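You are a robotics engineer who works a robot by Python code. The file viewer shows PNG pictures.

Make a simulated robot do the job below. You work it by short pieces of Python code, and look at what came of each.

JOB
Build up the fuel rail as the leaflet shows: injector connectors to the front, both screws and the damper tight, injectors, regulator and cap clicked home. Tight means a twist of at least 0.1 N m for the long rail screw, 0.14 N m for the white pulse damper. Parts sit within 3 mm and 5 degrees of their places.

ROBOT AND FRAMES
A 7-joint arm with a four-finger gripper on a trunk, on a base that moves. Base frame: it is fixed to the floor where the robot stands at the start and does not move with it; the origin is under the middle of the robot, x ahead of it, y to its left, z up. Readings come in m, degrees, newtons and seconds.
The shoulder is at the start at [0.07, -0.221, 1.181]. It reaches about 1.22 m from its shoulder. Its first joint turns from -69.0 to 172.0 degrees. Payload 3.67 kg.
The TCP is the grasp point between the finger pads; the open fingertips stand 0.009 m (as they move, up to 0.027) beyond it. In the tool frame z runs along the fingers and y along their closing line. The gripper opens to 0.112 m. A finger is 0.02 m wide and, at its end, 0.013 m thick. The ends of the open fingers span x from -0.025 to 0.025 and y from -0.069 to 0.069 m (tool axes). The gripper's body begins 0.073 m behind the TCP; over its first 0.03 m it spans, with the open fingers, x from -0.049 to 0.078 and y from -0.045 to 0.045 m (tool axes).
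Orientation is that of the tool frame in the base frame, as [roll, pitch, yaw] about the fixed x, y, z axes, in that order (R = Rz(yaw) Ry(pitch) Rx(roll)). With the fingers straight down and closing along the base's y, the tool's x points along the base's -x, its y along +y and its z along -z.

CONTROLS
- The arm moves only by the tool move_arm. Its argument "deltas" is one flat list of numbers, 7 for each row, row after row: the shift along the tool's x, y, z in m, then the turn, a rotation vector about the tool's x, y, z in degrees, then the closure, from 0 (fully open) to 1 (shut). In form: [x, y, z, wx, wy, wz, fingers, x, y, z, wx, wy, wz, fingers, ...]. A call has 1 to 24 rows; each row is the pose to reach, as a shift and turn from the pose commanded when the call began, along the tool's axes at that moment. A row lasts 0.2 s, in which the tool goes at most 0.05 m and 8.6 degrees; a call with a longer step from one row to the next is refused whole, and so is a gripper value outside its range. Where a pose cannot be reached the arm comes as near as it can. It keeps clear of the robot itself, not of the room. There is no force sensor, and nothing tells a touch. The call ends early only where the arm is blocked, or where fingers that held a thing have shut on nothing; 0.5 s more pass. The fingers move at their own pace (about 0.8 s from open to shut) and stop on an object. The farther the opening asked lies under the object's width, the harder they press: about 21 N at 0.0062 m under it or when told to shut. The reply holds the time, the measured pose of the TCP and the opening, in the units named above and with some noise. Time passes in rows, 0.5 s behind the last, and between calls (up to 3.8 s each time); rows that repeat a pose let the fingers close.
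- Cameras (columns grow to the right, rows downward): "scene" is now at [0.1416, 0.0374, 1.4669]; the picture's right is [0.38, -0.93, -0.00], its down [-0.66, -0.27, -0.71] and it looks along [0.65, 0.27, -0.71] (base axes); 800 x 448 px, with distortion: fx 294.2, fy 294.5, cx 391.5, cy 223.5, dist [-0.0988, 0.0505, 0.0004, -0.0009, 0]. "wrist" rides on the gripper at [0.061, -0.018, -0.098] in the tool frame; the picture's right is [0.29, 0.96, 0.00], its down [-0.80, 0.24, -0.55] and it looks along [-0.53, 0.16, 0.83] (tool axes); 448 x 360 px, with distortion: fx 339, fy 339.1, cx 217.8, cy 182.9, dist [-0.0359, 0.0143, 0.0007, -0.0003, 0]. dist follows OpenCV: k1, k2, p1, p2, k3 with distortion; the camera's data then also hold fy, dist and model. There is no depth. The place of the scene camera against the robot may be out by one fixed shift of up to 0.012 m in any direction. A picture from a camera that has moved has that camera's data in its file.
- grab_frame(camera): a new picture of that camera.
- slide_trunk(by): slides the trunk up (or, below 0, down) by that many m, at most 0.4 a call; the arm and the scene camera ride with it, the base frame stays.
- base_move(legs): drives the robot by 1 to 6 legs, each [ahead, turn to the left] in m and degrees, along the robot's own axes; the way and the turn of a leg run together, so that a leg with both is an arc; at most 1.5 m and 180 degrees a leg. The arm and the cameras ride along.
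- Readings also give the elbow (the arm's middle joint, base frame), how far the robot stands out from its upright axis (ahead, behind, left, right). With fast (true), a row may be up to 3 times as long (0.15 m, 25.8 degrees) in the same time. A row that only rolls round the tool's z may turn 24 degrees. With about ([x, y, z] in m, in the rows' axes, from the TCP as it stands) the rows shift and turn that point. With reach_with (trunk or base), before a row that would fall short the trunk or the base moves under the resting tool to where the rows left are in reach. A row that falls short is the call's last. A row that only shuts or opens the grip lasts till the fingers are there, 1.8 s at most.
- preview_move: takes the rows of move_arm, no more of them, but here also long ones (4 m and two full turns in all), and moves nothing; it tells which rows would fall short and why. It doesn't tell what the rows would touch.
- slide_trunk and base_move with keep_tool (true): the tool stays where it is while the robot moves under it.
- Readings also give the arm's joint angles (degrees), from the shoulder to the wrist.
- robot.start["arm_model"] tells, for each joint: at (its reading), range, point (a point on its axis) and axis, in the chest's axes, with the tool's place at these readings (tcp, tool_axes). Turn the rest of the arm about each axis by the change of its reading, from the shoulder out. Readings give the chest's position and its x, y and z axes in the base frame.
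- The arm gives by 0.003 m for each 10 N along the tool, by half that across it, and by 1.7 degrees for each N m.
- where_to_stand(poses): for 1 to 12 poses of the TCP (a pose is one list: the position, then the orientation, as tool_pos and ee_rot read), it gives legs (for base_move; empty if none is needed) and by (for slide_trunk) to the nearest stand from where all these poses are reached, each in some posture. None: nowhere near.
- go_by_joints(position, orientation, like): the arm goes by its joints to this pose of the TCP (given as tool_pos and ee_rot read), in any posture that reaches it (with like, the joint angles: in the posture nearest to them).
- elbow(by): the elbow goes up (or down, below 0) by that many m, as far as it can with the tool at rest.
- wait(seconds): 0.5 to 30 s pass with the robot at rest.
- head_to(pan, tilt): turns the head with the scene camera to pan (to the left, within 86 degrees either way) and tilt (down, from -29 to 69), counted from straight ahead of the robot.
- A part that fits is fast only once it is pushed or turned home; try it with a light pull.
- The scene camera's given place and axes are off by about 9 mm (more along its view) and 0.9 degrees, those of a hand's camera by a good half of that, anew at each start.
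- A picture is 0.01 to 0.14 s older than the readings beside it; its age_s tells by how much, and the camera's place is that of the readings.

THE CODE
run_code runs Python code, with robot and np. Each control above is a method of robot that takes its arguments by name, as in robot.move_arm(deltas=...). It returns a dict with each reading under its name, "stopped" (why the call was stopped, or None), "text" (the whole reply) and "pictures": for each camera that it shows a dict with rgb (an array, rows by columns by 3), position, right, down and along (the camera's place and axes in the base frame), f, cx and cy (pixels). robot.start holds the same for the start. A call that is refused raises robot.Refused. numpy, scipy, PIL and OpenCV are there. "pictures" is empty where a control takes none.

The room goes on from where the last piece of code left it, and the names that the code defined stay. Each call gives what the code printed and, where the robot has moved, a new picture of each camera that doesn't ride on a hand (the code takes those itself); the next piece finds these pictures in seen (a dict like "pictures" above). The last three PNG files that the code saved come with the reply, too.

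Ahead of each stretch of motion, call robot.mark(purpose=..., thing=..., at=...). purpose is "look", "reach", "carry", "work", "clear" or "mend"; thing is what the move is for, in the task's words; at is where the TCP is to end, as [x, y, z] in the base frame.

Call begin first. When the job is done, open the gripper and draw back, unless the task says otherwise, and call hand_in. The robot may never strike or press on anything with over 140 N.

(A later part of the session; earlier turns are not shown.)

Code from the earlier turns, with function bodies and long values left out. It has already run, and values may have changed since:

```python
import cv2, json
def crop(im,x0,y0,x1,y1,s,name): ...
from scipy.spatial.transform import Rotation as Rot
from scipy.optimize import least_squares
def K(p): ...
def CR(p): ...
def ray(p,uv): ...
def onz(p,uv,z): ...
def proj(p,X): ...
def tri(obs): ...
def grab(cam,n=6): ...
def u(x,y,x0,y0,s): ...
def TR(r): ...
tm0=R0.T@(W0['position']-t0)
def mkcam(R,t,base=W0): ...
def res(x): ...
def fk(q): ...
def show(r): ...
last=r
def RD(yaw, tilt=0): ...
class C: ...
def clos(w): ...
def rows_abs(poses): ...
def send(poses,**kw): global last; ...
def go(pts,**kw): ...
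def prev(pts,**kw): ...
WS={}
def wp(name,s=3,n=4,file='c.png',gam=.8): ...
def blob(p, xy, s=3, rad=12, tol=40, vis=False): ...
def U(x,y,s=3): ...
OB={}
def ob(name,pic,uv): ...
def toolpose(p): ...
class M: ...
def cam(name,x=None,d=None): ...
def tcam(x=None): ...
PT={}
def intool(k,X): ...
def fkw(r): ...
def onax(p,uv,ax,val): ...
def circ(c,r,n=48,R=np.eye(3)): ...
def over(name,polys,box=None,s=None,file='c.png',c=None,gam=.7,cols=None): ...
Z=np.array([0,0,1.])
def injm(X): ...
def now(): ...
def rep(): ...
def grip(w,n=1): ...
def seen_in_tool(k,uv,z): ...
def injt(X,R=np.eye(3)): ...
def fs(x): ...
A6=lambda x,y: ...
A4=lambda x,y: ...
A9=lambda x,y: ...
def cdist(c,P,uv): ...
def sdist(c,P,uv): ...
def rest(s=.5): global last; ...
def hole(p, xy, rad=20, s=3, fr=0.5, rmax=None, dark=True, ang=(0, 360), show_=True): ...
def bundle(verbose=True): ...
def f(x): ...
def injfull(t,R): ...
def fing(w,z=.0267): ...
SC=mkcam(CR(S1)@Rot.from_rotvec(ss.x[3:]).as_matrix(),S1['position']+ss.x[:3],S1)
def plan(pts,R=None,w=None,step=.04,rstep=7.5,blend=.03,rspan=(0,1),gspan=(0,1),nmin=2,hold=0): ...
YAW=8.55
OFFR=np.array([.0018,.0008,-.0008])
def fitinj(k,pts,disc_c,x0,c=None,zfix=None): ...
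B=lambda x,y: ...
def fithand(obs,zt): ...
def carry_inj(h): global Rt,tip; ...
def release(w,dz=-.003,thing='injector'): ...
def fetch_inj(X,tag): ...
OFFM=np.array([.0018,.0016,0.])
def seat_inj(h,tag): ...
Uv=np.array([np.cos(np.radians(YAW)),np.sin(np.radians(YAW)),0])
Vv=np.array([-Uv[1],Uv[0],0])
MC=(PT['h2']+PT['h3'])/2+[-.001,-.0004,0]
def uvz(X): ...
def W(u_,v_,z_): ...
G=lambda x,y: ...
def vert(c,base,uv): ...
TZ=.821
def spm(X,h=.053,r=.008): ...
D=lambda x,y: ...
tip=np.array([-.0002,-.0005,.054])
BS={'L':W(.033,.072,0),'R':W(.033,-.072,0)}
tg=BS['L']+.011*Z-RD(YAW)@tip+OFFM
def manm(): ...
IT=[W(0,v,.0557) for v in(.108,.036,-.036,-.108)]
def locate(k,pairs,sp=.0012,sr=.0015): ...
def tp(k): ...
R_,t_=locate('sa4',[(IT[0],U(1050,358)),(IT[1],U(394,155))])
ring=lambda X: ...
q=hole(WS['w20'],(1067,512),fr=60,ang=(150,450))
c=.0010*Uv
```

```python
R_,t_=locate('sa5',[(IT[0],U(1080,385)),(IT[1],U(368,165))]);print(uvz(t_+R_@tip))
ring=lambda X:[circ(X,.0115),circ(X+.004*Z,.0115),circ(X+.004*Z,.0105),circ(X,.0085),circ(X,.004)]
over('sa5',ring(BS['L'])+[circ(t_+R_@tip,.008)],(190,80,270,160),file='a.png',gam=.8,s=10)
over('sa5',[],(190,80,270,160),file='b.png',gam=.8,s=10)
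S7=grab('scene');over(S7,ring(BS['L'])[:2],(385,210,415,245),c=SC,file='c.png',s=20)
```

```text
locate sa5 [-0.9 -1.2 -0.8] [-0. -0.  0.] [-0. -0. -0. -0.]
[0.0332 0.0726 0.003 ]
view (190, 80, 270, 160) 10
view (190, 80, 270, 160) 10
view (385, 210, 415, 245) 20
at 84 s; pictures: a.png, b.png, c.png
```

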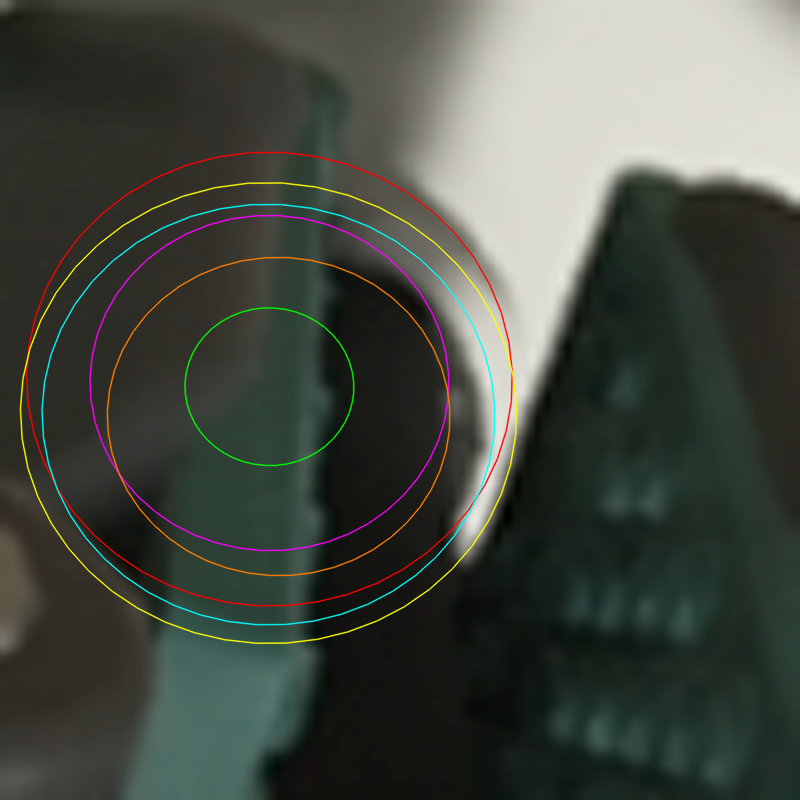

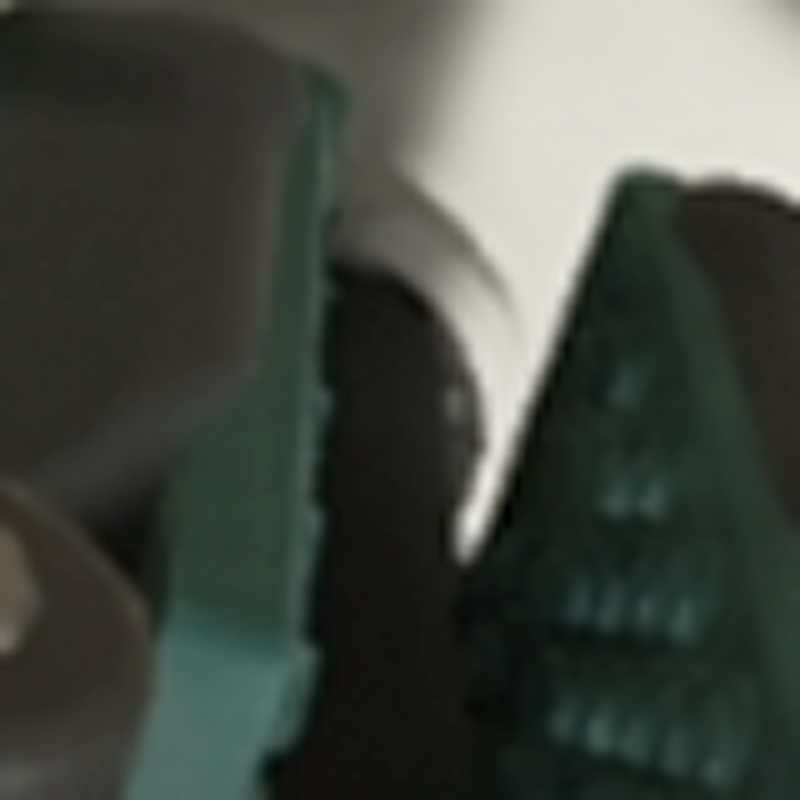

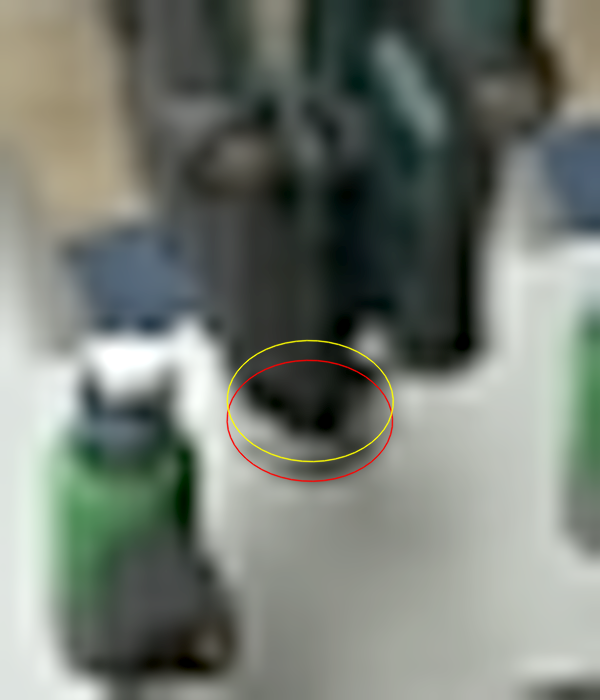

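```python
t=C.t.copy()
send([(t+.003*Z+.0006*Uv,C.R,C.g),(t+.003*Z+.0016*Uv,C.R,C.g),(t+.0015*Z+.0016*Uv,C.R,C.g),(t+.0005*Z+.0014*Uv,C.R,C.g)]);rep();p=wp('sa6',file=None)
def track(k0,k1,uv,r=14,sr=14):
    a=WS[k0]['rgb'].astype(np.float32);b=WS[k1]['rgb'].astype(np.float32)
    T=cv2.getRectSubPix(a,(2*r+1,2*r+1),tuple(map(float,uv)));I=cv2.getRectSubPix(b,(2*(r+sr)+1,)*2,tuple(map(float,uv)))
    m=cv2.matchTemplate(I,T,cv2.TM_CCOEFF_NORMED);y,x=np.unravel_index(m[1:-1,1:-1].argmax(),m[1:-1,1:-1].shape);x+=1;y+=1
    dx=.5*(m[y,x-1]-m[y,x+1])/(m[y,x-1]-2*m[y,x]+m[y,x+1]);dy=.5*(m[y-1,x]-m[y+1,x])/(m[y-1,x]-2*m[y,x]+m[y+1,x])
    o=np.array([x+dx-sr,y+dy-sr]);print('track',o.round(1),round(float(m[y,x]),2));return uv+o
R_,t_=locate('sa6',[(IT[0],track('sa5','sa6',U(1080,385),r=20)),(IT[1],track('sa5','sa6',U(368,165),r=24))]);print(uvz(t_+R_@tip))
over('sa6',[],(190,80,270,210),file='b.png',gam=.8,s=8)
```

```text
t 85.1 pos [0.8161 0.2482 0.926 ] err mm [-2.2  0.9  5.2] deg [ 0.02  0.51 -0.05] w 0.0106 q [104.6, 49.6, 67.8, 112.7, 95.0, 76.6, -120.8] ch 1.1799
  cam-pose [0.8149 0.2461 0.9277] off cmd mm [-3.5 -1.2  6.9] rot [-0.25  0.5   0.04] rd-cam [ 1.2  2.1 -1.7]
track [ 0.2 -1.6] 0.99
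track [ 0. -2.] 1.0
locate sa6 [-0.   0.1 -1. ] [ 0.01 -0.   -0.04] [-0.1  0.2  0.1 -0.2]
[0.0333 0.0726 0.003 ]
view (190, 80, 270, 210) 8
at 85 s; pictures: scene, b.png
```

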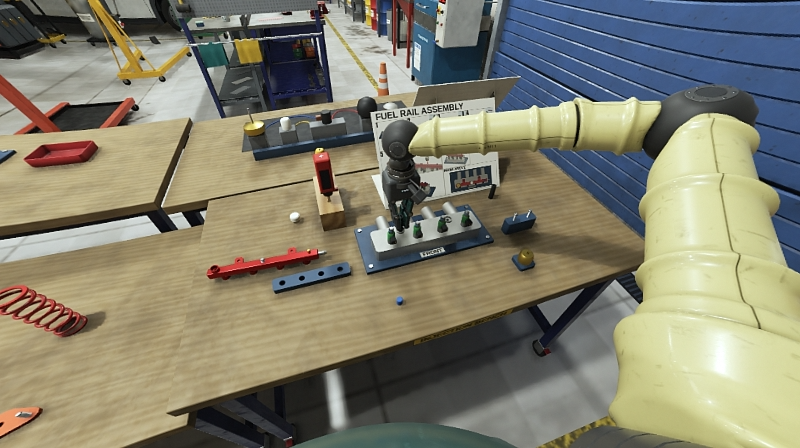

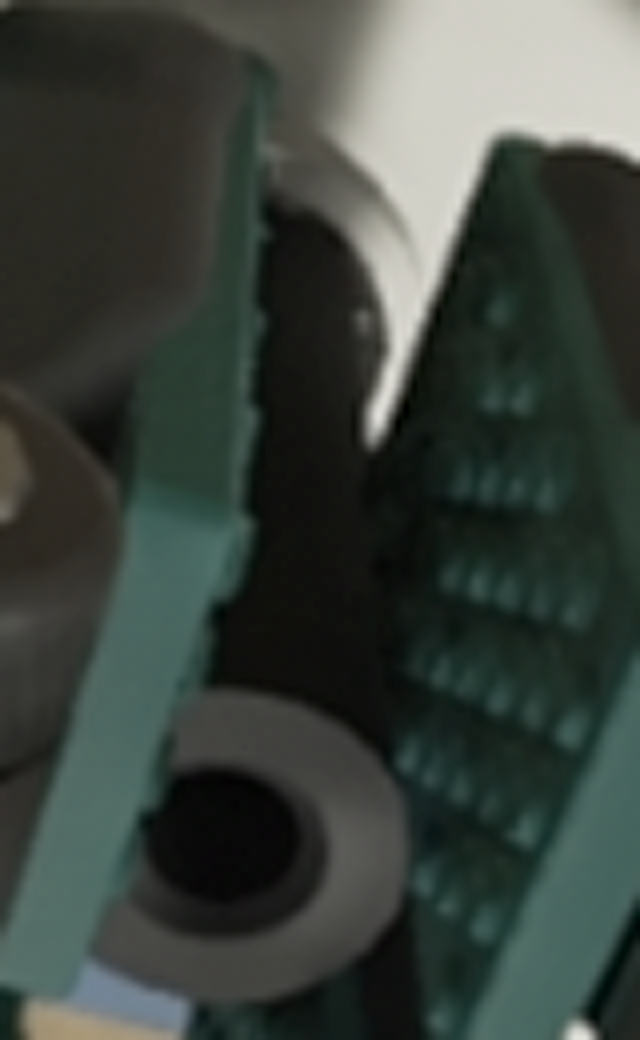

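```python
robot.mark(purpose='clear',thing='spacer',at=[float(x) for x in C.t+[0,0,.05]])
t=C.t+.0045*Z-.0012*Uv-.0008*Vv
send([(t,C.R,C.g),(t,C.R,C.g),(t,C.R,clos(.020))]);rep();p=wp('sa7',file=None)
R_,t_=locate('sa7',[(IT[0],track('sa5','sa7',U(1080,385),r=20)),(IT[1],track('sa5','sa7',U(368,165),r=24))]);print(uvz(t_+R_@tip))
over('sa7',[],(180,80,270,210),file='b.png',gam=.6,s=8)
over('sa7',spm(BS['L']+.0015*Z)+ring(BS['L']+.0015*Z)[:2],(180,80,270,210),file='a.png',gam=.6,s=8)
```

```text
t 86.0 pos [0.8165 0.246  0.9242] err mm [-0.8 -0.3 -1.1] deg [ 0.01 -0.1  -0.05] w 0.0199 q [104.7, 49.9, 67.6, 113.3, 94.4, 76.2, -120.4] ch 1.1812
  cam-pose [0.8146 0.245  0.926 ] off cmd mm [-2.7 -1.3  0.7] rot [-0.02 -0.03  0.  ] rd-cam [ 1.9  1.  -1.8]
track [4.6 1.8] 0.99
track [1.4 0.7] 0.98
locate sa7 [ 0.3  0.3 -0.8] [ 0.   -0.   -0.02] [-0.1  0.1  0.1 -0.1]
[0.0338 0.0719 0.0014]
view (180, 80, 270, 210) 8
view (180, 80, 270, 210) 8
at 86 s; pictures: scene, b.png, a.png
```

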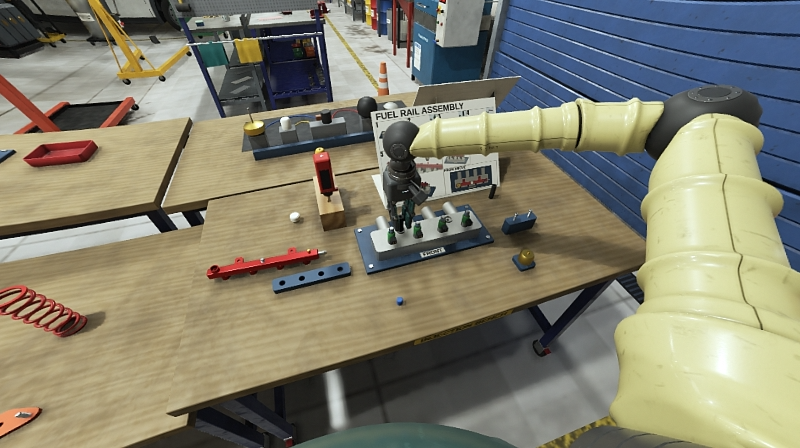

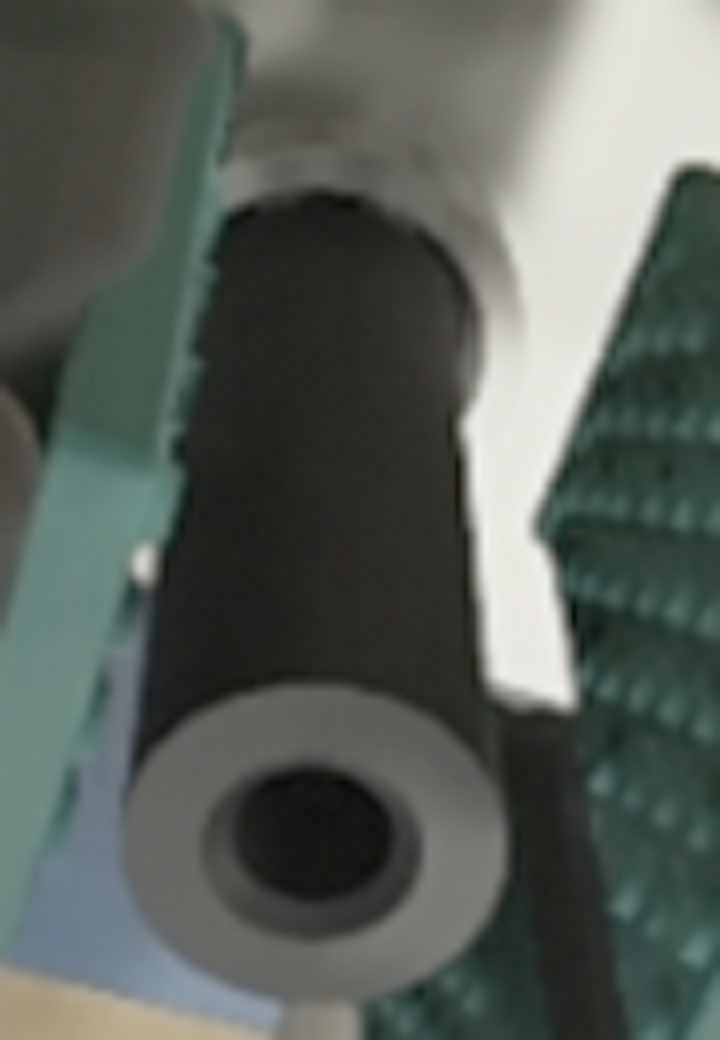

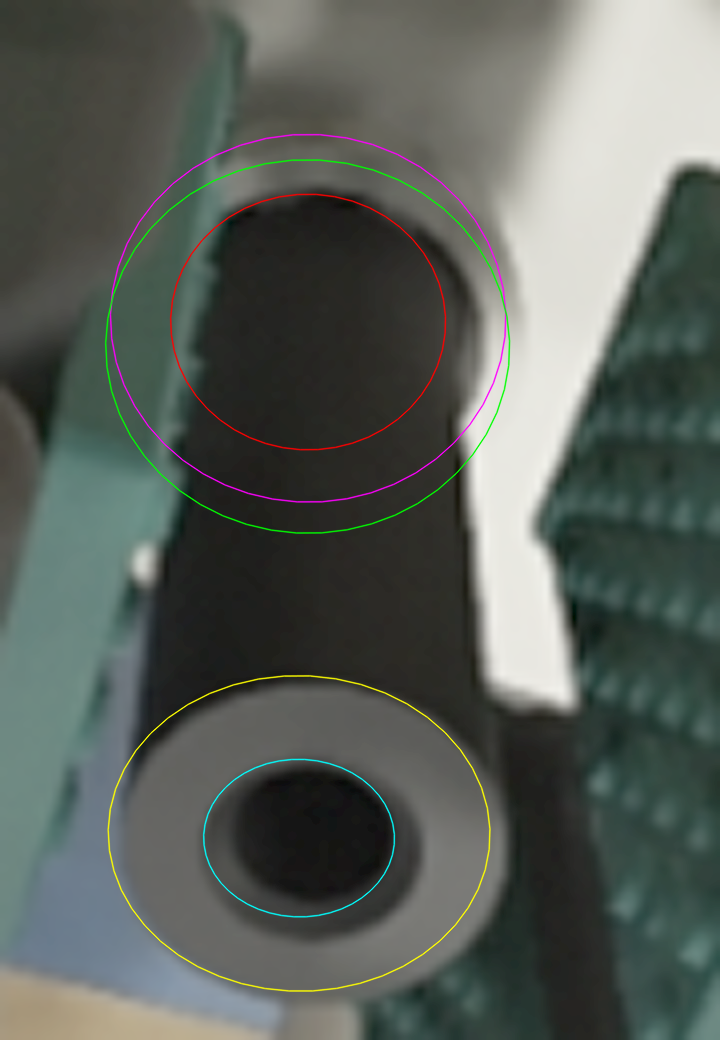

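```python
def chain(*segs):
    # several planned stretches as one run of rows
    sv=(C.t,C.R,C.g);out=[]
    for pts,kw in segs:
        P=plan(pts,**kw);out+=P;C.t,C.R,C.g=P[-1]
    C.t,C.R,C.g=sv;return out
def rise(h,w=None,steps=(.12,.35,.65,1)):
    g=C.g if w is None else clos(w)
    return [(C.t+Z*h*k,C.R,float(C.g+(g-C.g)*k)) for k in steps]
def after(first,pts,**kw):
    sv=(C.t,C.R,C.g);C.t,C.R,C.g=first[-1];P=plan(pts,**kw);C.t,C.R,C.g=sv
    while len(P)>3 and np.linalg.norm(P[0][0]-first[-1][0])<.005: P.pop(0)
    return first+P
X=PT['spB']+[.003,0,0]
first=rise(.03,w=.026);t=C.t.copy()
robot.mark(purpose='reach',thing='spacer',at=[float(X[0]),float(X[1]),0.875])
send(after(first,[np.r_[t[:2],.995],np.r_[X[:2],.985]+OFFM,np.r_[X[:2],.92]+OFFM],R=RD(0),w=.034,gspan=(0,.2),rspan=(.15,.7),blend=.035,step=.048,hold=1));rep();wp('sb1',file=None)
over('sb1',spm(X),s=3,file='a.png')
```

```text
t 91.1 pos [ 0.9697 -0.094   0.9203] err mm [ 0.7 -0.1  0.3] deg [ 0.   0.1 -0.1] w 0.0336 q [103.6, 63.3, 66.0, 82.8, 97.6, 79.3, -155.1] ch 1.1812
  cam-pose [ 0.9686 -0.0953  0.9216] off cmd mm [-0.4 -1.4  1.6] rot [-0.15  0.14 -0.2 ] rd-cam [ 1.1  1.3 -1.3]
view (0, 0, 448, 360) 3
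at 91 s; pictures: scene, a.png
```

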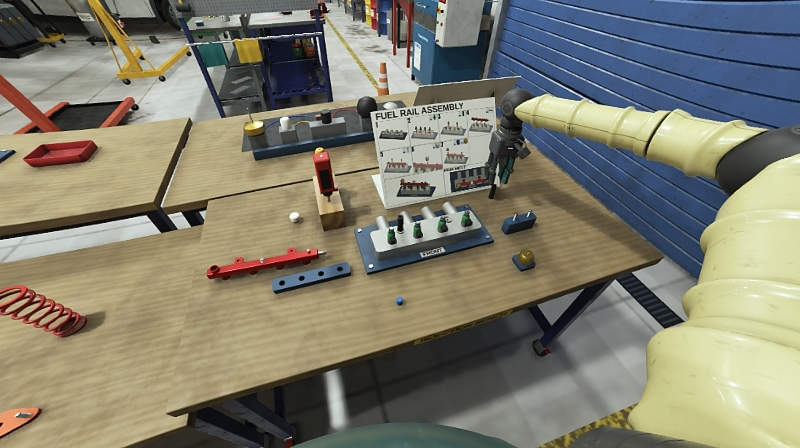

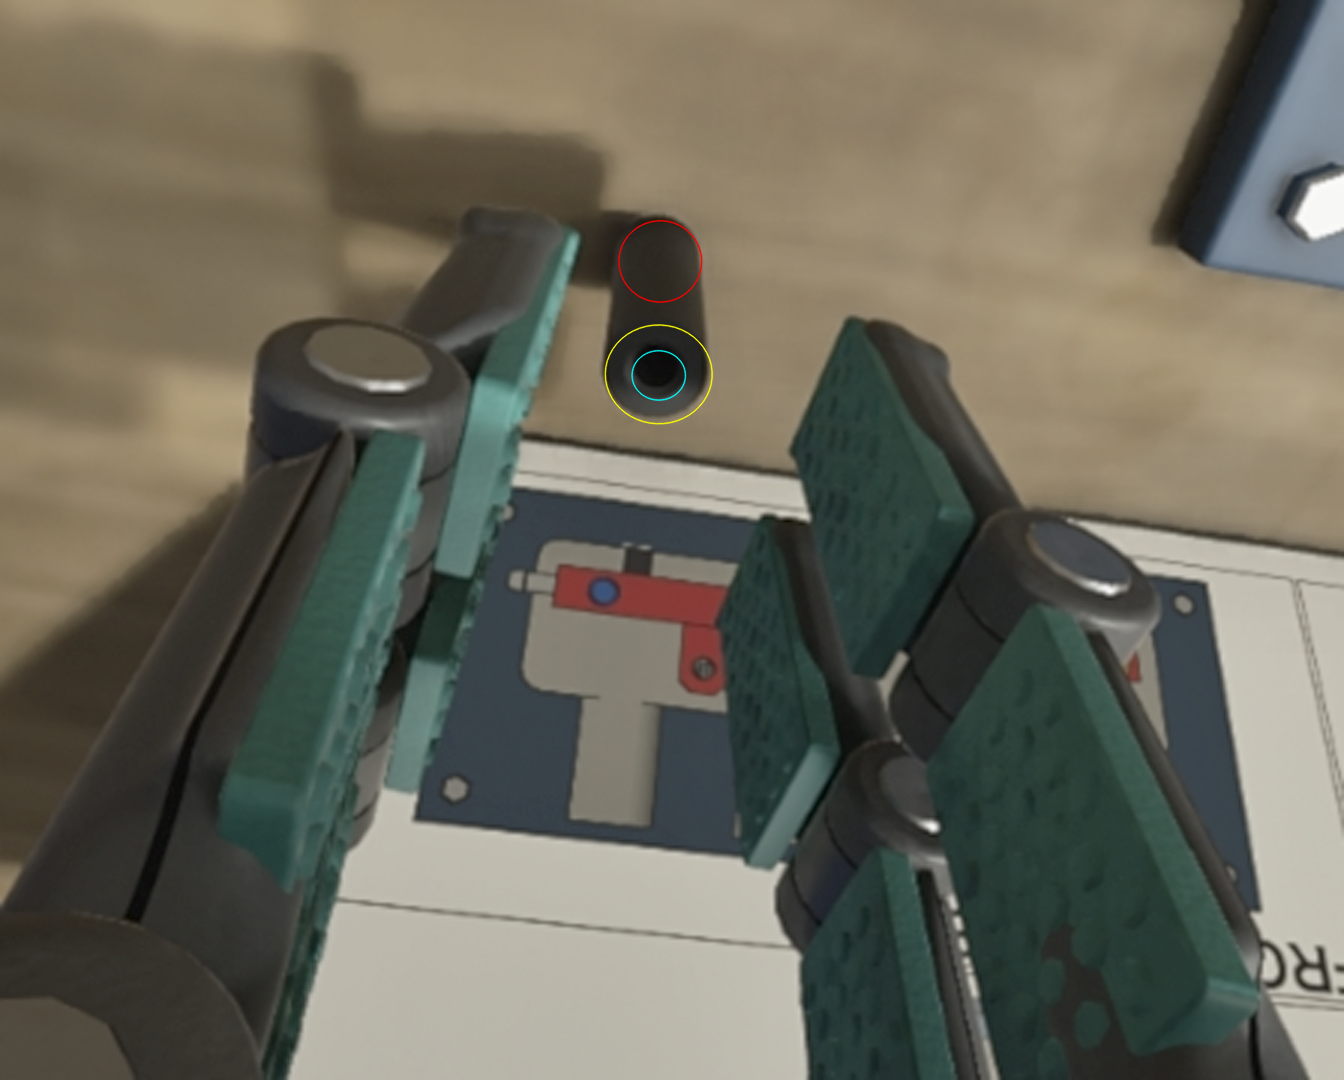

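```python
e=seen_in_tool('sb1',U(657,369),TZ+.053);print(e);e[2]=0
go([C.t+C.R@e+[0,0,-.015],C.t+C.R@e+[0,0,-.046]],w=.022,step=.018,blend=.01,gspan=(.3,.95),hold=1);rep();p=wp('sb2',file=None)
q=track('sa2','sb2',D(360,712),r=20,sr=12);e=onax(tcam(),q,2,.001);print(e)
over('sb2',spm(np.array([0,0,.054]),h=-.053),(160,70,290,230),file='a.png',c=tcam(),gam=.5)
```

```text
[ 0.0022 -0.0006  0.0476]
t 92.6 pos [ 0.9666 -0.0962  0.874 ] err mm [-0.3 -1.7  0. ] deg [ 0.   0.2 -0.1] w 0.0235 q [100.8, 63.0, 64.7, 82.4, 97.2, 75.4, -155.3] ch 1.1811
  cam-pose [ 0.9649 -0.0969  0.8765] off cmd mm [-2.  -2.5  2.5] rot [-0.17  0.29 -0.2 ] rd-cam [ 1.7  0.7 -2.5]
track [ 3.6 -0.9] 0.66
[0.     0.0019 0.001 ]
view (160, 70, 290, 230) 6
at 93 s; pictures: scene, a.png
```

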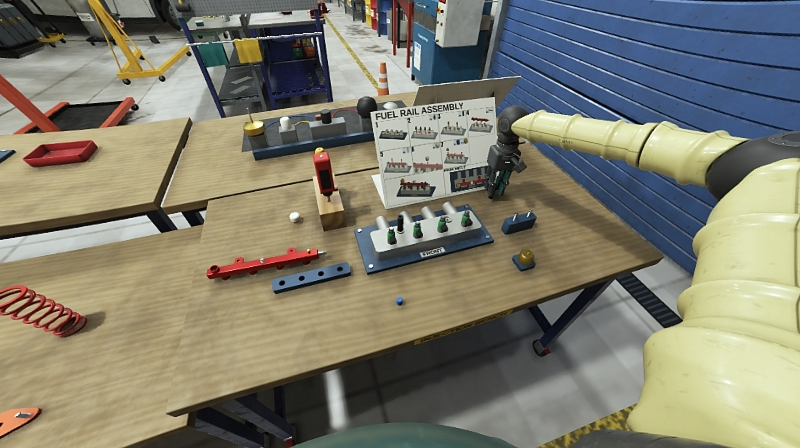

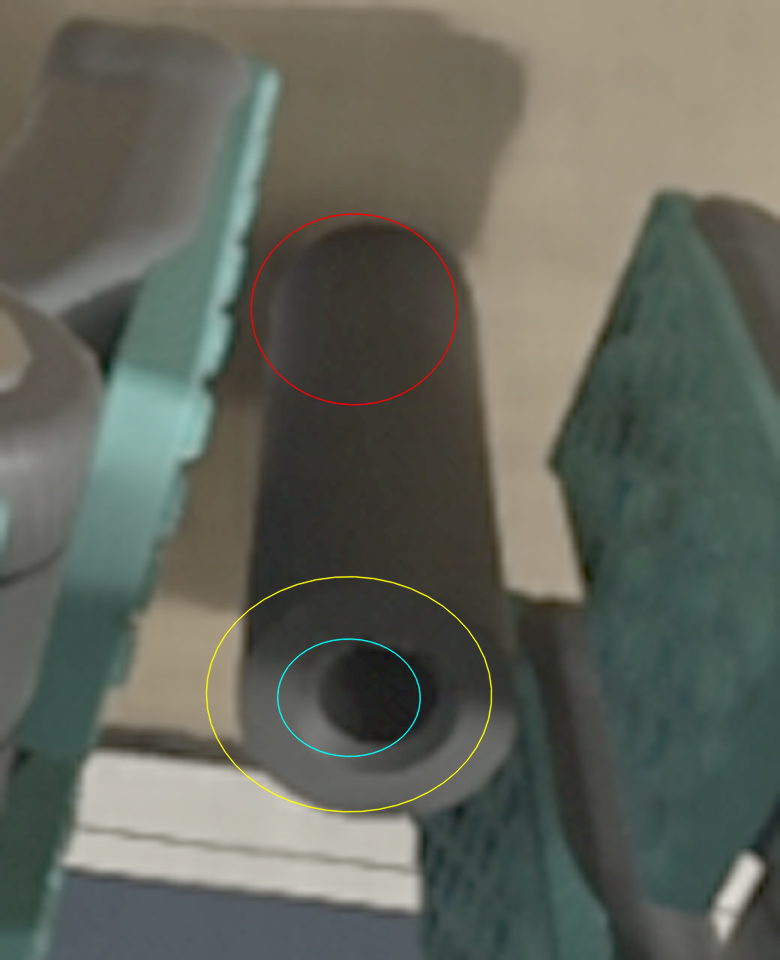

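```python
tt=C.t+C.R@np.array([0,.0013,0])
send([(tt,C.R,C.g),(tt,C.R,clos(.003))]);rep()
assert .009<last['grip_width']<.013
robot.mark(purpose='carry',thing='spacer',at=[float(x) for x in W(.033,-.072,.056)])
tip=np.array([0,0,.0545])
tg=BS['R']+.012*Z-RD(YAW)@tip+OFFM
go([np.r_[C.t[:2],.93],np.r_[(C.t[:2]+tg[:2])/2+[0.02,0],.995],np.r_[tg[:2],1.0],tg],R=RD(YAW),rspan=(.1,.7),blend=.035,step=.04,hold=1);R_,t_=rep();print(t_+R_@tip-BS['R']);wp('sb4',file=None)
over('sb4',manm(),s=3,file='a.png')
over('sb4',spm(np.array([0,0,.054]),h=-.053),(160,70,290,230),file='b.png',c=tcam(),gam=.5)
```

```text
t 93.3 pos [ 0.9669 -0.0945  0.8747] err mm [ 0.  -1.3  0.7] deg [ 0.1  0.2 -0.1] w 0.0109 q [100.7, 62.9, 64.7, 82.4, 97.2, 75.3, -155.2] ch 1.1812
  cam-pose [ 0.9667 -0.0956  0.8753] off cmd mm [-0.2 -2.4  1.3] rot [-0.16  0.29 -0.17] rd-cam [ 0.2  1.1 -0.6]
t 96.7 pos [0.8363 0.1036 0.9362] err mm [-1.3 -0.5 -0.1] deg [ 0.18  0.13 -0.15] w 0.0103 q [107.1, 62.7, 66.2, 110.9, 94.4, 79.2, -135.1] ch 1.181
  cam-pose [0.836  0.102  0.9377] off cmd mm [-1.6 -2.1  1.4] rot [ 0.09  0.2  -0.24] rd-cam [ 0.3  1.6 -1.5]
[-0.     -0.0004  0.0134]
view (0, 0, 448, 360) 3
view (160, 70, 290, 230) 6
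at 97 s; pictures: scene, a.png, b.png
```

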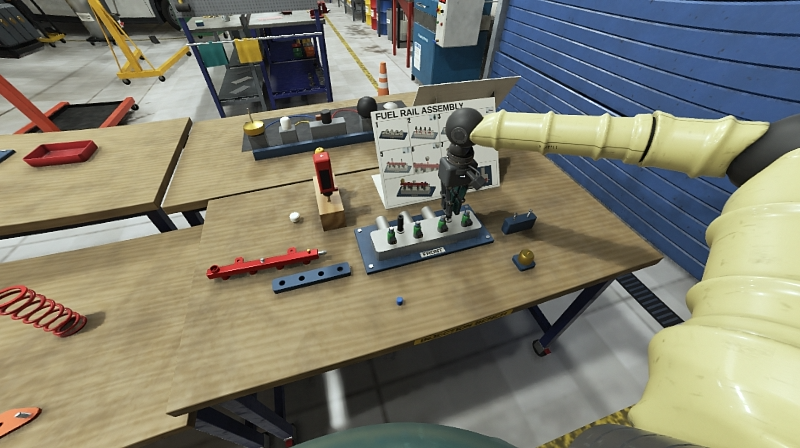

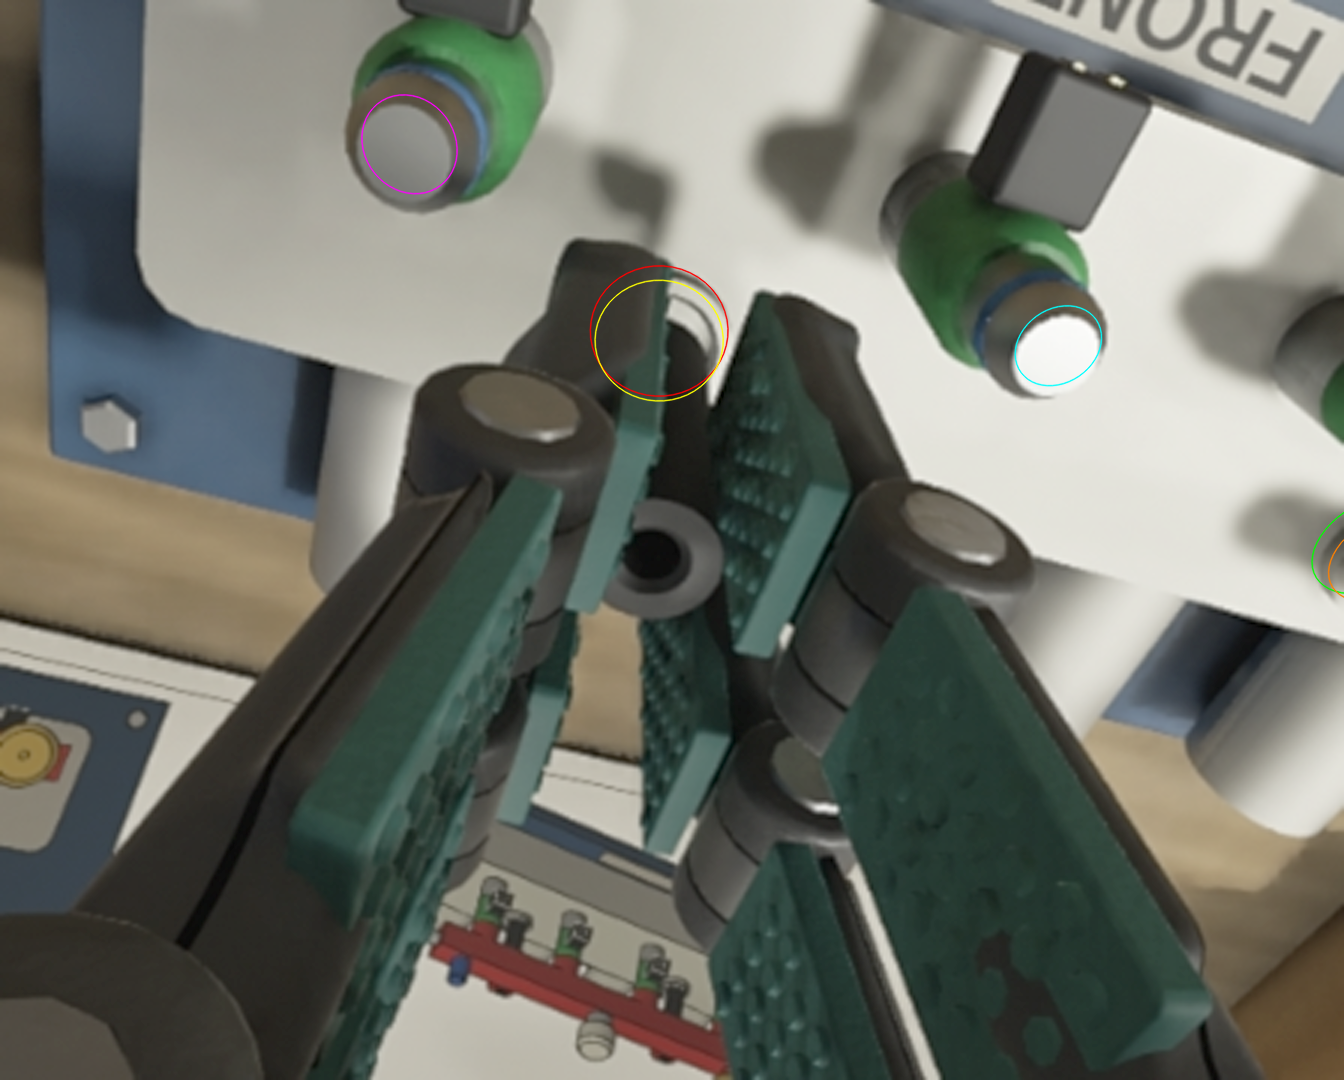

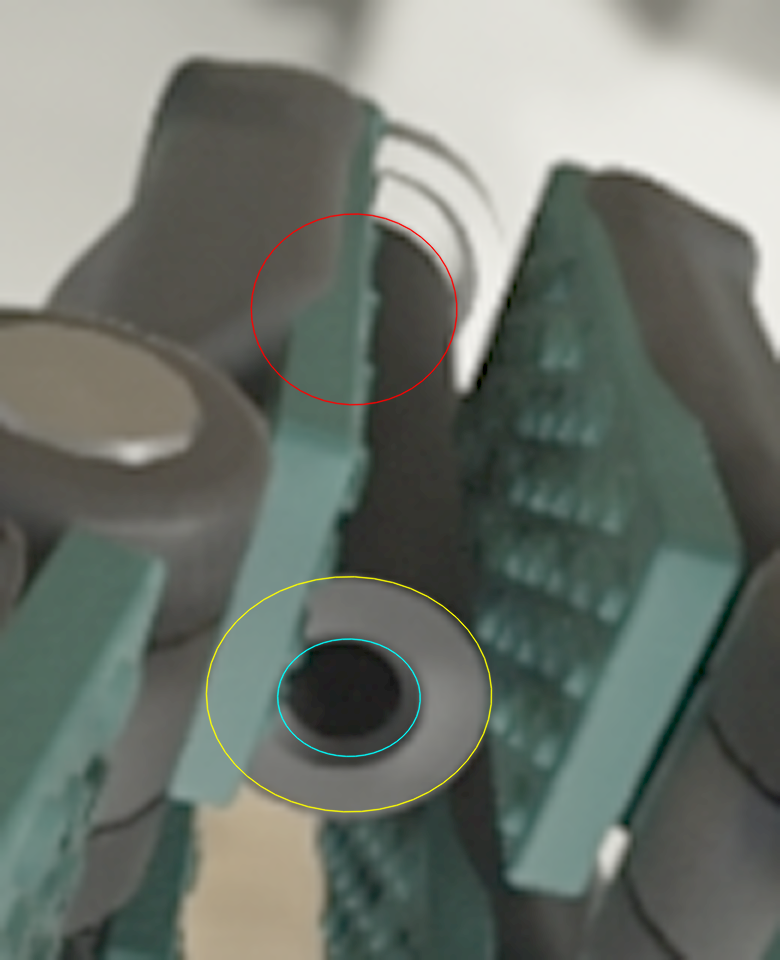

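```python
tip=np.array([-.0004,-.0005,.054])
R_,t_=locate('sb4',[(IT[2],U(1058,352)),(IT[3],U(404,152))]);e=uvz(t_+R_@tip);print(e)
c=(.0340-e[0])*Uv+(-.0719-e[1])*Vv
go([C.t+c-.004*Z,C.t+c-(e[2]+.0005)*Z],step=.005,blend=.002,hold=1);rep();p=wp('sb5',file=None)
R_,t_=locate('sb5',[(IT[2],track('sa5','sb5',U(1080,385),r=18)),(IT[3],track('sa5','sb5',U(368,165),r=22))]);print(uvz(t_+R_@tip))
over('sb5',[],(190,80,270,210),file='b.png',gam=.8,s=8)
```

```text
locate sb4 [-0.4  0.1 -1.1] [ 0.01 -0.   -0.04] [-0.1  0.2  0.1 -0.2]
[ 0.0329 -0.0727  0.0128]
t 97.9 pos [0.8375 0.1034 0.925 ] err mm [-1.1 -1.6  2. ] deg [-0.23  0.17 -0.25] w 0.0103 q [106.4, 62.2, 65.6, 110.7, 93.8, 78.4, -134.8] ch 1.1806
  cam-pose [0.8369 0.1039 0.9269] off cmd mm [-1.8 -1.1  3.9] rot [-0.28  0.03 -0.19] rd-cam [ 0.6 -0.5 -1.9]
track [1.1 1.8] 0.99
track [-1.4  1.6] 0.98
locate sb5 [-1.1 -0.3 -1.2] [ 0.   -0.   -0.02] [-0.1  0.   0.1 -0.1]
[ 0.0334 -0.0716  0.0019]
view (190, 80, 270, 210) 8
at 98 s; pictures: scene, b.png
```

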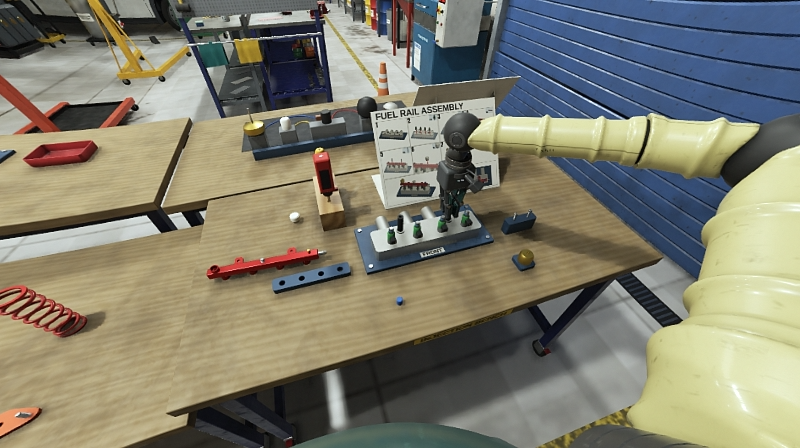

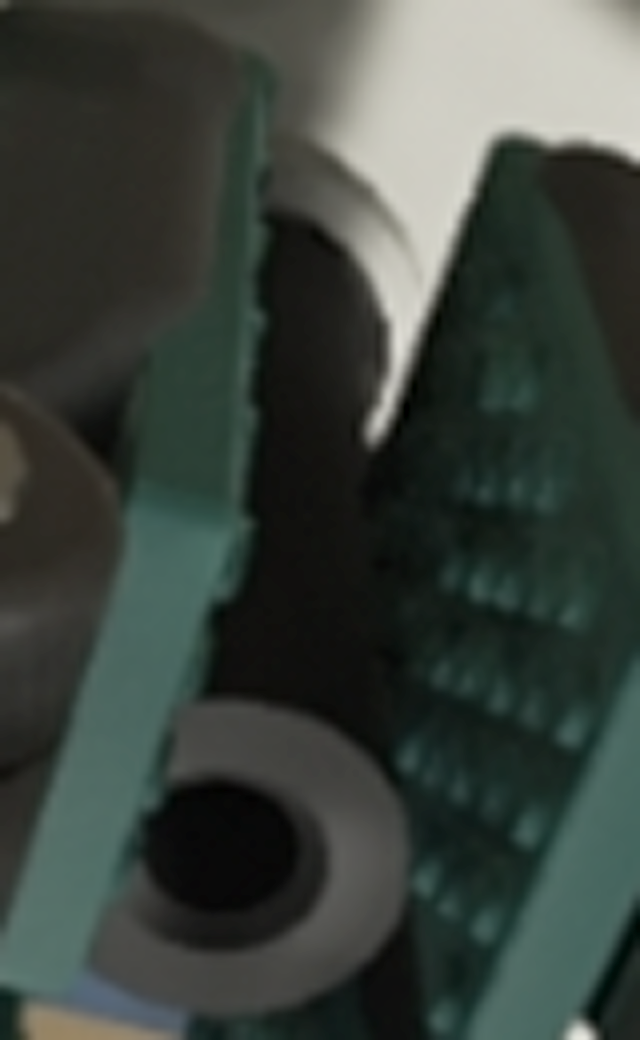

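```python
robot.mark(purpose='clear',thing='spacer',at=[float(x) for x in C.t+[0,0,.05]])
t=C.t+.002*Z
send([(t,C.R,C.g),(t,C.R,clos(.020))]);rep();p=wp('sb7',file=None)
R_,t_=locate('sb7',[(IT[2],track('sa5','sb7',U(1080,385),r=18)),(IT[3],track('sa5','sb7',U(368,165),r=22))])
q=track('sa7','sb7',u(315,845,180,80,8),r=20);Xs=onz(cam('sb7'),q,.9243);print(uvz(Xs))
over('sb7',spm(BS['R']+.0015*Z)+ring(BS['R']+.0015*Z)[:2],(180,80,270,210),file='b.png',gam=.6,s=6)
assert np.linalg.norm((Xs-BS['R'])[:2])<.002
X=PT['stud'];RY=5.3
first=rise(.03,w=.026);t=C.t.copy()
robot.mark(purpose='reach',thing='fuel rail',at=[float(X[0]),float(X[1]),0.86])
send(after(first,[np.r_[t[:2],.995],[.76,.36,.99],np.r_[X[:2],.975]+OFFR,np.r_[X[:2],.925]+OFFR],R=RD(RY-90),w=.05,gspan=(0.1,.5),rspan=(.1,.9),blend=.05,step=.048,rstep=8.3,hold=1));rep();wp('r1',file=None)
over('r1',[[PT[n]] for n in('stud','valve','tabR','tabL')],s=3,file='a.png')
```

```text
t 99.1 pos [0.8367 0.1049 0.9238] err mm [-1.9 -0.1 -1.2] deg [-0.13  0.18 -0.25] w 0.02 q [106.4, 62.3, 65.5, 110.8, 93.7, 78.2, -134.8] ch 1.1804
  cam-pose [0.8356 0.1027 0.924 ] off cmd mm [-3.  -2.3 -1. ] rot [-0.21  0.11 -0.21] rd-cam [ 1.1  2.2 -0.2]
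track [2.2 3.5] 0.98
track [-3.2  2.9] 0.98
locate sb7 [0.1 1.  0.2] [ 0.    0.   -0.01] [-0.   0.1  0.  -0. ]
track [-2.8  2.6] 0.95
[ 0.0332 -0.0712  0.0545]
view (180, 80, 270, 210) 6
t 105.0 pos [0.7751 0.6186 0.9406] err mm [-2.3 -0.5 -1.1] deg [-0.02  0.2   0.1 ] w 0.0498 q [105.0, 10.2, 70.0, 95.1, 104.0, 72.1, -8.2] ch 1.1818
t 106.0 pos [0.7764 0.6159 0.9245] err mm [-1.  -3.2  0.3] deg [-0.02  0.2   0.1 ] w 0.0498 q [104.1, 10.0, 69.2, 94.9, 103.1, 71.2, -8.1] ch 1.1818
  cam-pose [0.7764 0.6197 0.9276] off cmd mm [-1.   0.5  3.4] rot [-0.11  0.2   0.14] rd-cam [-0.  -3.8 -3.1]
view (0, 0, 448, 360) 3
at 106 s; pictures: scene, b.png, a.png
```

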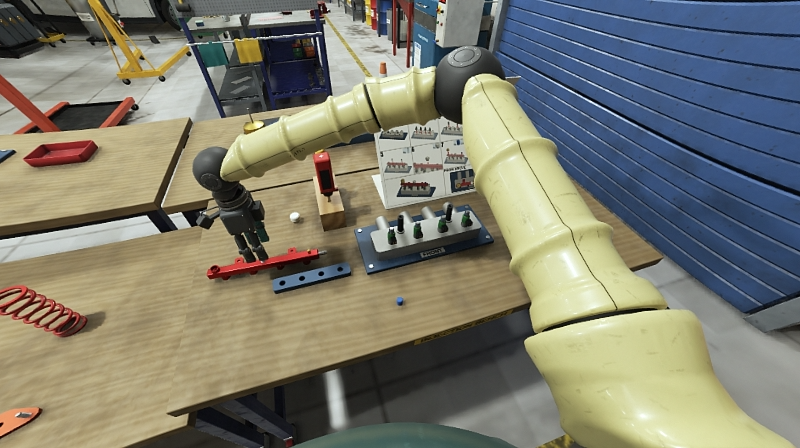

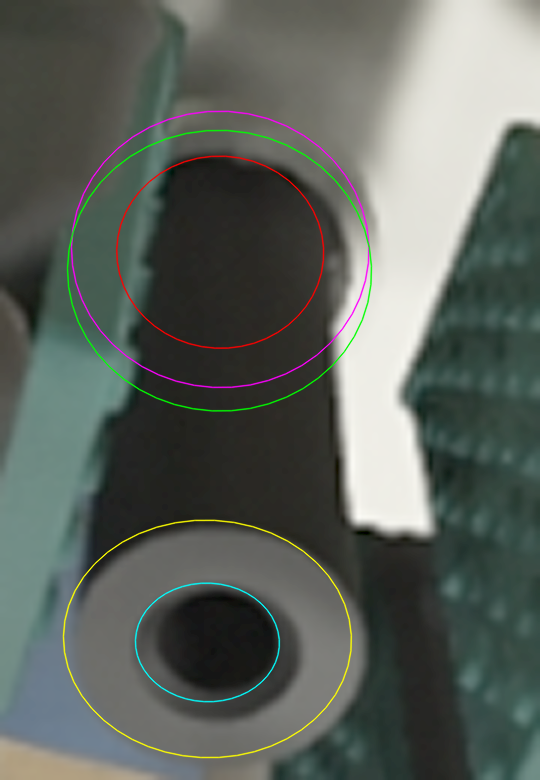

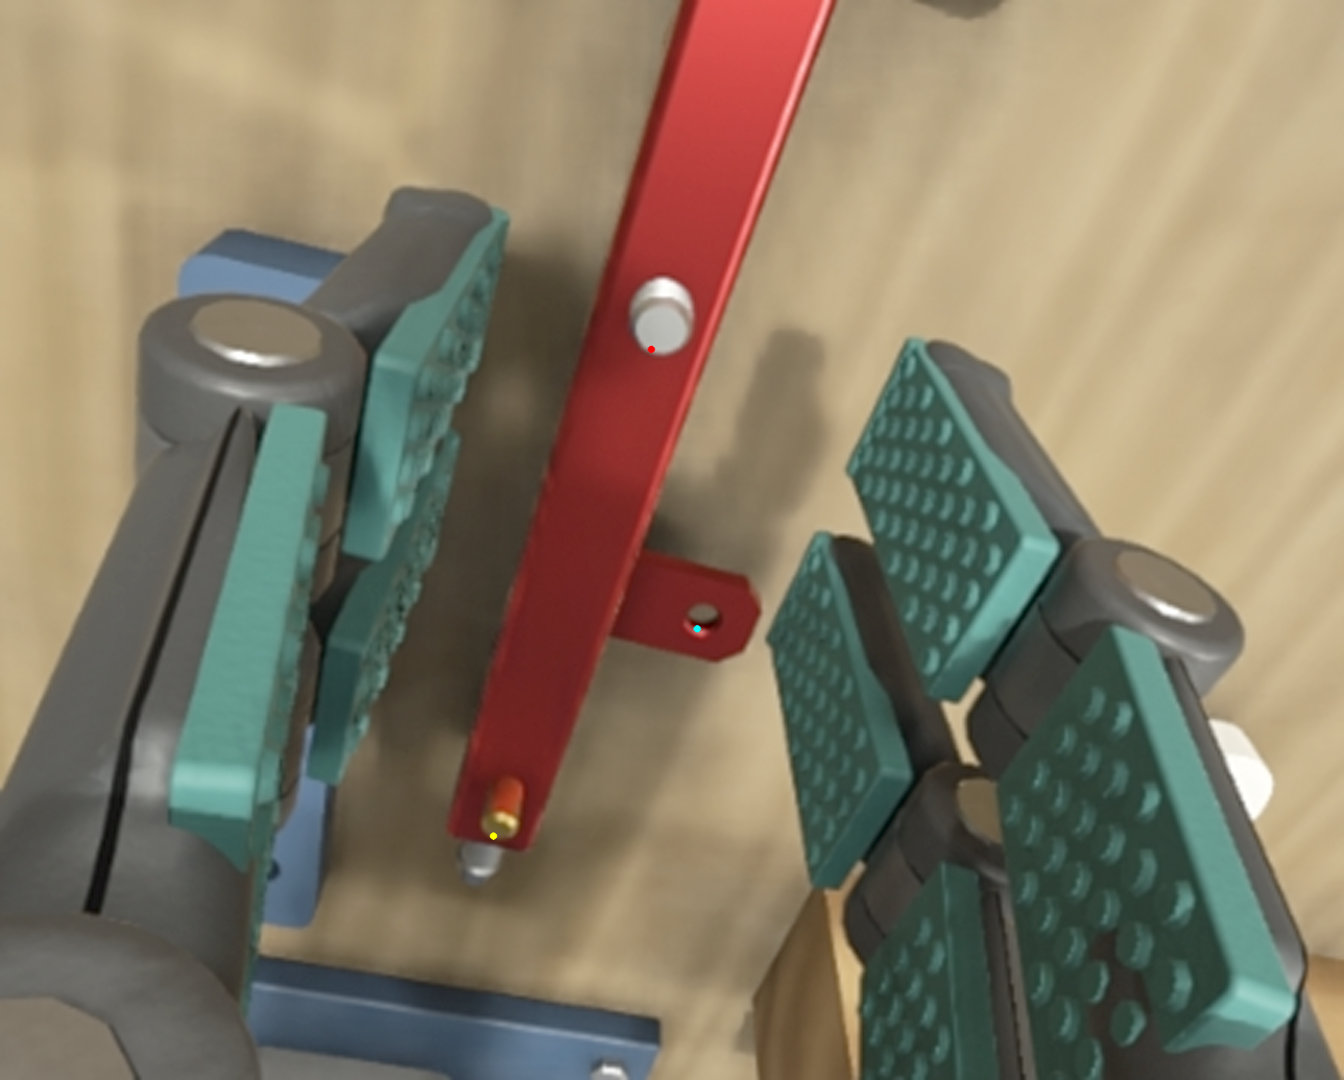

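```python
dl=np.array([.0022,-.0015,0]);sh=-RD(9)@dl
tm0=tm0+dl;M.x[:3]-=dl
for k in PT: PT[k]=PT[k]+sh
MC=MC+sh;BS={k:v+sh for k,v in BS.items()};IT=[x+sh for x in IT];SC['position']=SC['position']+sh
OFFR=np.array([0,-.0008,-.0015]);OFFM=np.array([-.0002,0.0002,-.001])
for n,xy in(('stud',(661,325)),('valve',(499,824)),('tabR',(702,620))):
    print(n,onz(cam('r1'),U(*xy),PT[n][2])-PT[n],seen_in_tool('r1',U(*xy),PT[n][2]));ob(n,'r1',U(*xy))
ob('valve','i1a',U(58,644))
ob('railTF','w16',U(564,653));ob('railTB','w16',U(530,728));ob('railTF','w3',U(806,678));ob('railTB','w3',U(776,718));ob('railTF','r1',U(449,833));ob('railTB','r1',U(527,852));ob('railTF','w2',U(277,589));ob('railTB','w2',U(266,627))
ob('railBF','w16',U(570,590));ob('railBF','w3',U(798,640));ob('railBF','w2',U(289,558));ob('railBF','i1a',U(14,459))
for n in('stud','valve','tabR','railTF','railTB','railBF'):
    X,e=tri([(cam(k),v) for k,v in OB[n].items()]);print(n,X,RD(RY).T@(X-PT['stud']),[float(np.linalg.norm(a).round(1)) for a in e])
for xy in((684,0),(834,0),(582,350),(712,350),(470,760),(553,770)): print(xy,seen_in_tool('r1',U(*xy),.854))
```

```text
stud [-0.0003  0.0006  0.    ] [ 0.0033 -0.0003  0.0627]
valve [-0.0002  0.0004  0.    ] [-0.119  -0.      0.0608]
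tabR [-0.0001 -0.0012  0.    ] [-0.0704  0.0325  0.0882]
stud [0.7775 0.6203 0.8647] [0.0001 0.0001 0.0002] [0.4, 0.2, 0.2, 0.8]
valve [0.7893 0.4985 0.8666] [-0.0004 -0.1222 -0.0017] [0.4, 0.4, 1.8, 0.1, 0.6]
tabR [0.8163 0.5513 0.8401] [-0.0322 -0.0721  0.0247] [0.3, 0.2, 0.4]
railTF [0.7816 0.4768 0.8546] [ 0.0092 -0.1431  0.0103] [2.2, 0.3, 0.2, 0.9]
railTB [0.801  0.4777 0.854 ] [-0.0102 -0.144   0.0109] [1.3, 0.3, 1.0, 0.4]
railBF [0.7809 0.4758 0.8376] [ 0.0101 -0.144   0.0272] [1.8, 0.2, 0.8, 0.5]
(684, 0) [ 0.0479 -0.0108  0.0735]
(834, 0) [0.0545 0.01   0.0734]
(582, 350) [-0.0094 -0.0108  0.0736]
(712, 350) [-0.0026  0.0108  0.0735]
(470, 760) [-0.1148 -0.0095  0.0738]
(553, 770) [-0.1121  0.0096  0.0737]
at 106 s; pictures: none, as the robot has not moved
```

```python
e=np.array([.003,-.0002,0])
go([C.t+C.R@e+[0,0,-.02],C.t+C.R@e+[0,0,-.066]],w=.028,step=.022,blend=.01,gspan=(.2,.9),hold=1);rep();p=wp('r2',file=None)
over('r2',[[PT[n]] for n in('stud','valve','tabR','tabL')],s=2,file='b.png')
q=hole(p,proj(cam('r2'),PT['stud'])[0],s=1,rad=20,dark=False);e=seen_in_tool('r2',q,PT['stud'][2]);print(e)
assert np.linalg.norm(e[:2])<.004
grip(.008);rep();wp('r3',file=None)
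robot.mark(purpose='carry',thing='fuel rail',at=[float(x) for x in W(0,0,.08)])
go([C.t+[0,0,.03]],step=.012);rep();wp('r4',file='a.png');
```

```text
t 107.4 pos [0.7751 0.6219 0.8588] err mm [-1.9 -0.2  0.6] deg [-0.03  0.3   0.1 ] w 0.0277 q [100.2, 8.4, 66.3, 93.5, 99.7, 67.7, -7.2] ch 1.1818
  cam-pose [0.7771 0.6233 0.8604] off cmd mm [0.2 1.2 2.2] rot [-0.13  0.28  0.1 ] rd-cam [-2.  -1.4 -1.6]
view (0, 0, 448, 360) 2
hole [215.111  203.0296] shift [ 2.  -4.9] dia [24.1 29. ]
[-0.001   0.0002 -0.0044]
t 108.0 pos [0.7763 0.6226 0.8599] err mm [-0.7  0.5  1.7] deg [-0.03  0.3   0.1 ] w 0.0221 q [100.2, 8.3, 66.3, 93.4, 99.7, 67.7, -7.3] ch 1.1818
  cam-pose [0.7782 0.6245 0.8603] off cmd mm [1.3 2.4 2.1] rot [-0.17  0.24  0.14] rd-cam [-1.9 -1.9 -0.4]
t 109.1 pos [0.7771 0.6219 0.8894] err mm [ 0.1 -0.2  1.2] deg [-0.03  0.3   0.1 ] w 0.0221 q [102.0, 8.9, 67.6, 93.8, 101.5, 69.3, -7.8] ch 1.1818
  cam-pose [0.7784 0.6243 0.8911] off cmd mm [1.5 2.2 2.9] rot [-0.11  0.45 -0.01] rd-cam [-1.3 -2.4 -1.7]
at 109 s; pictures: scene, b.png, a.png
```

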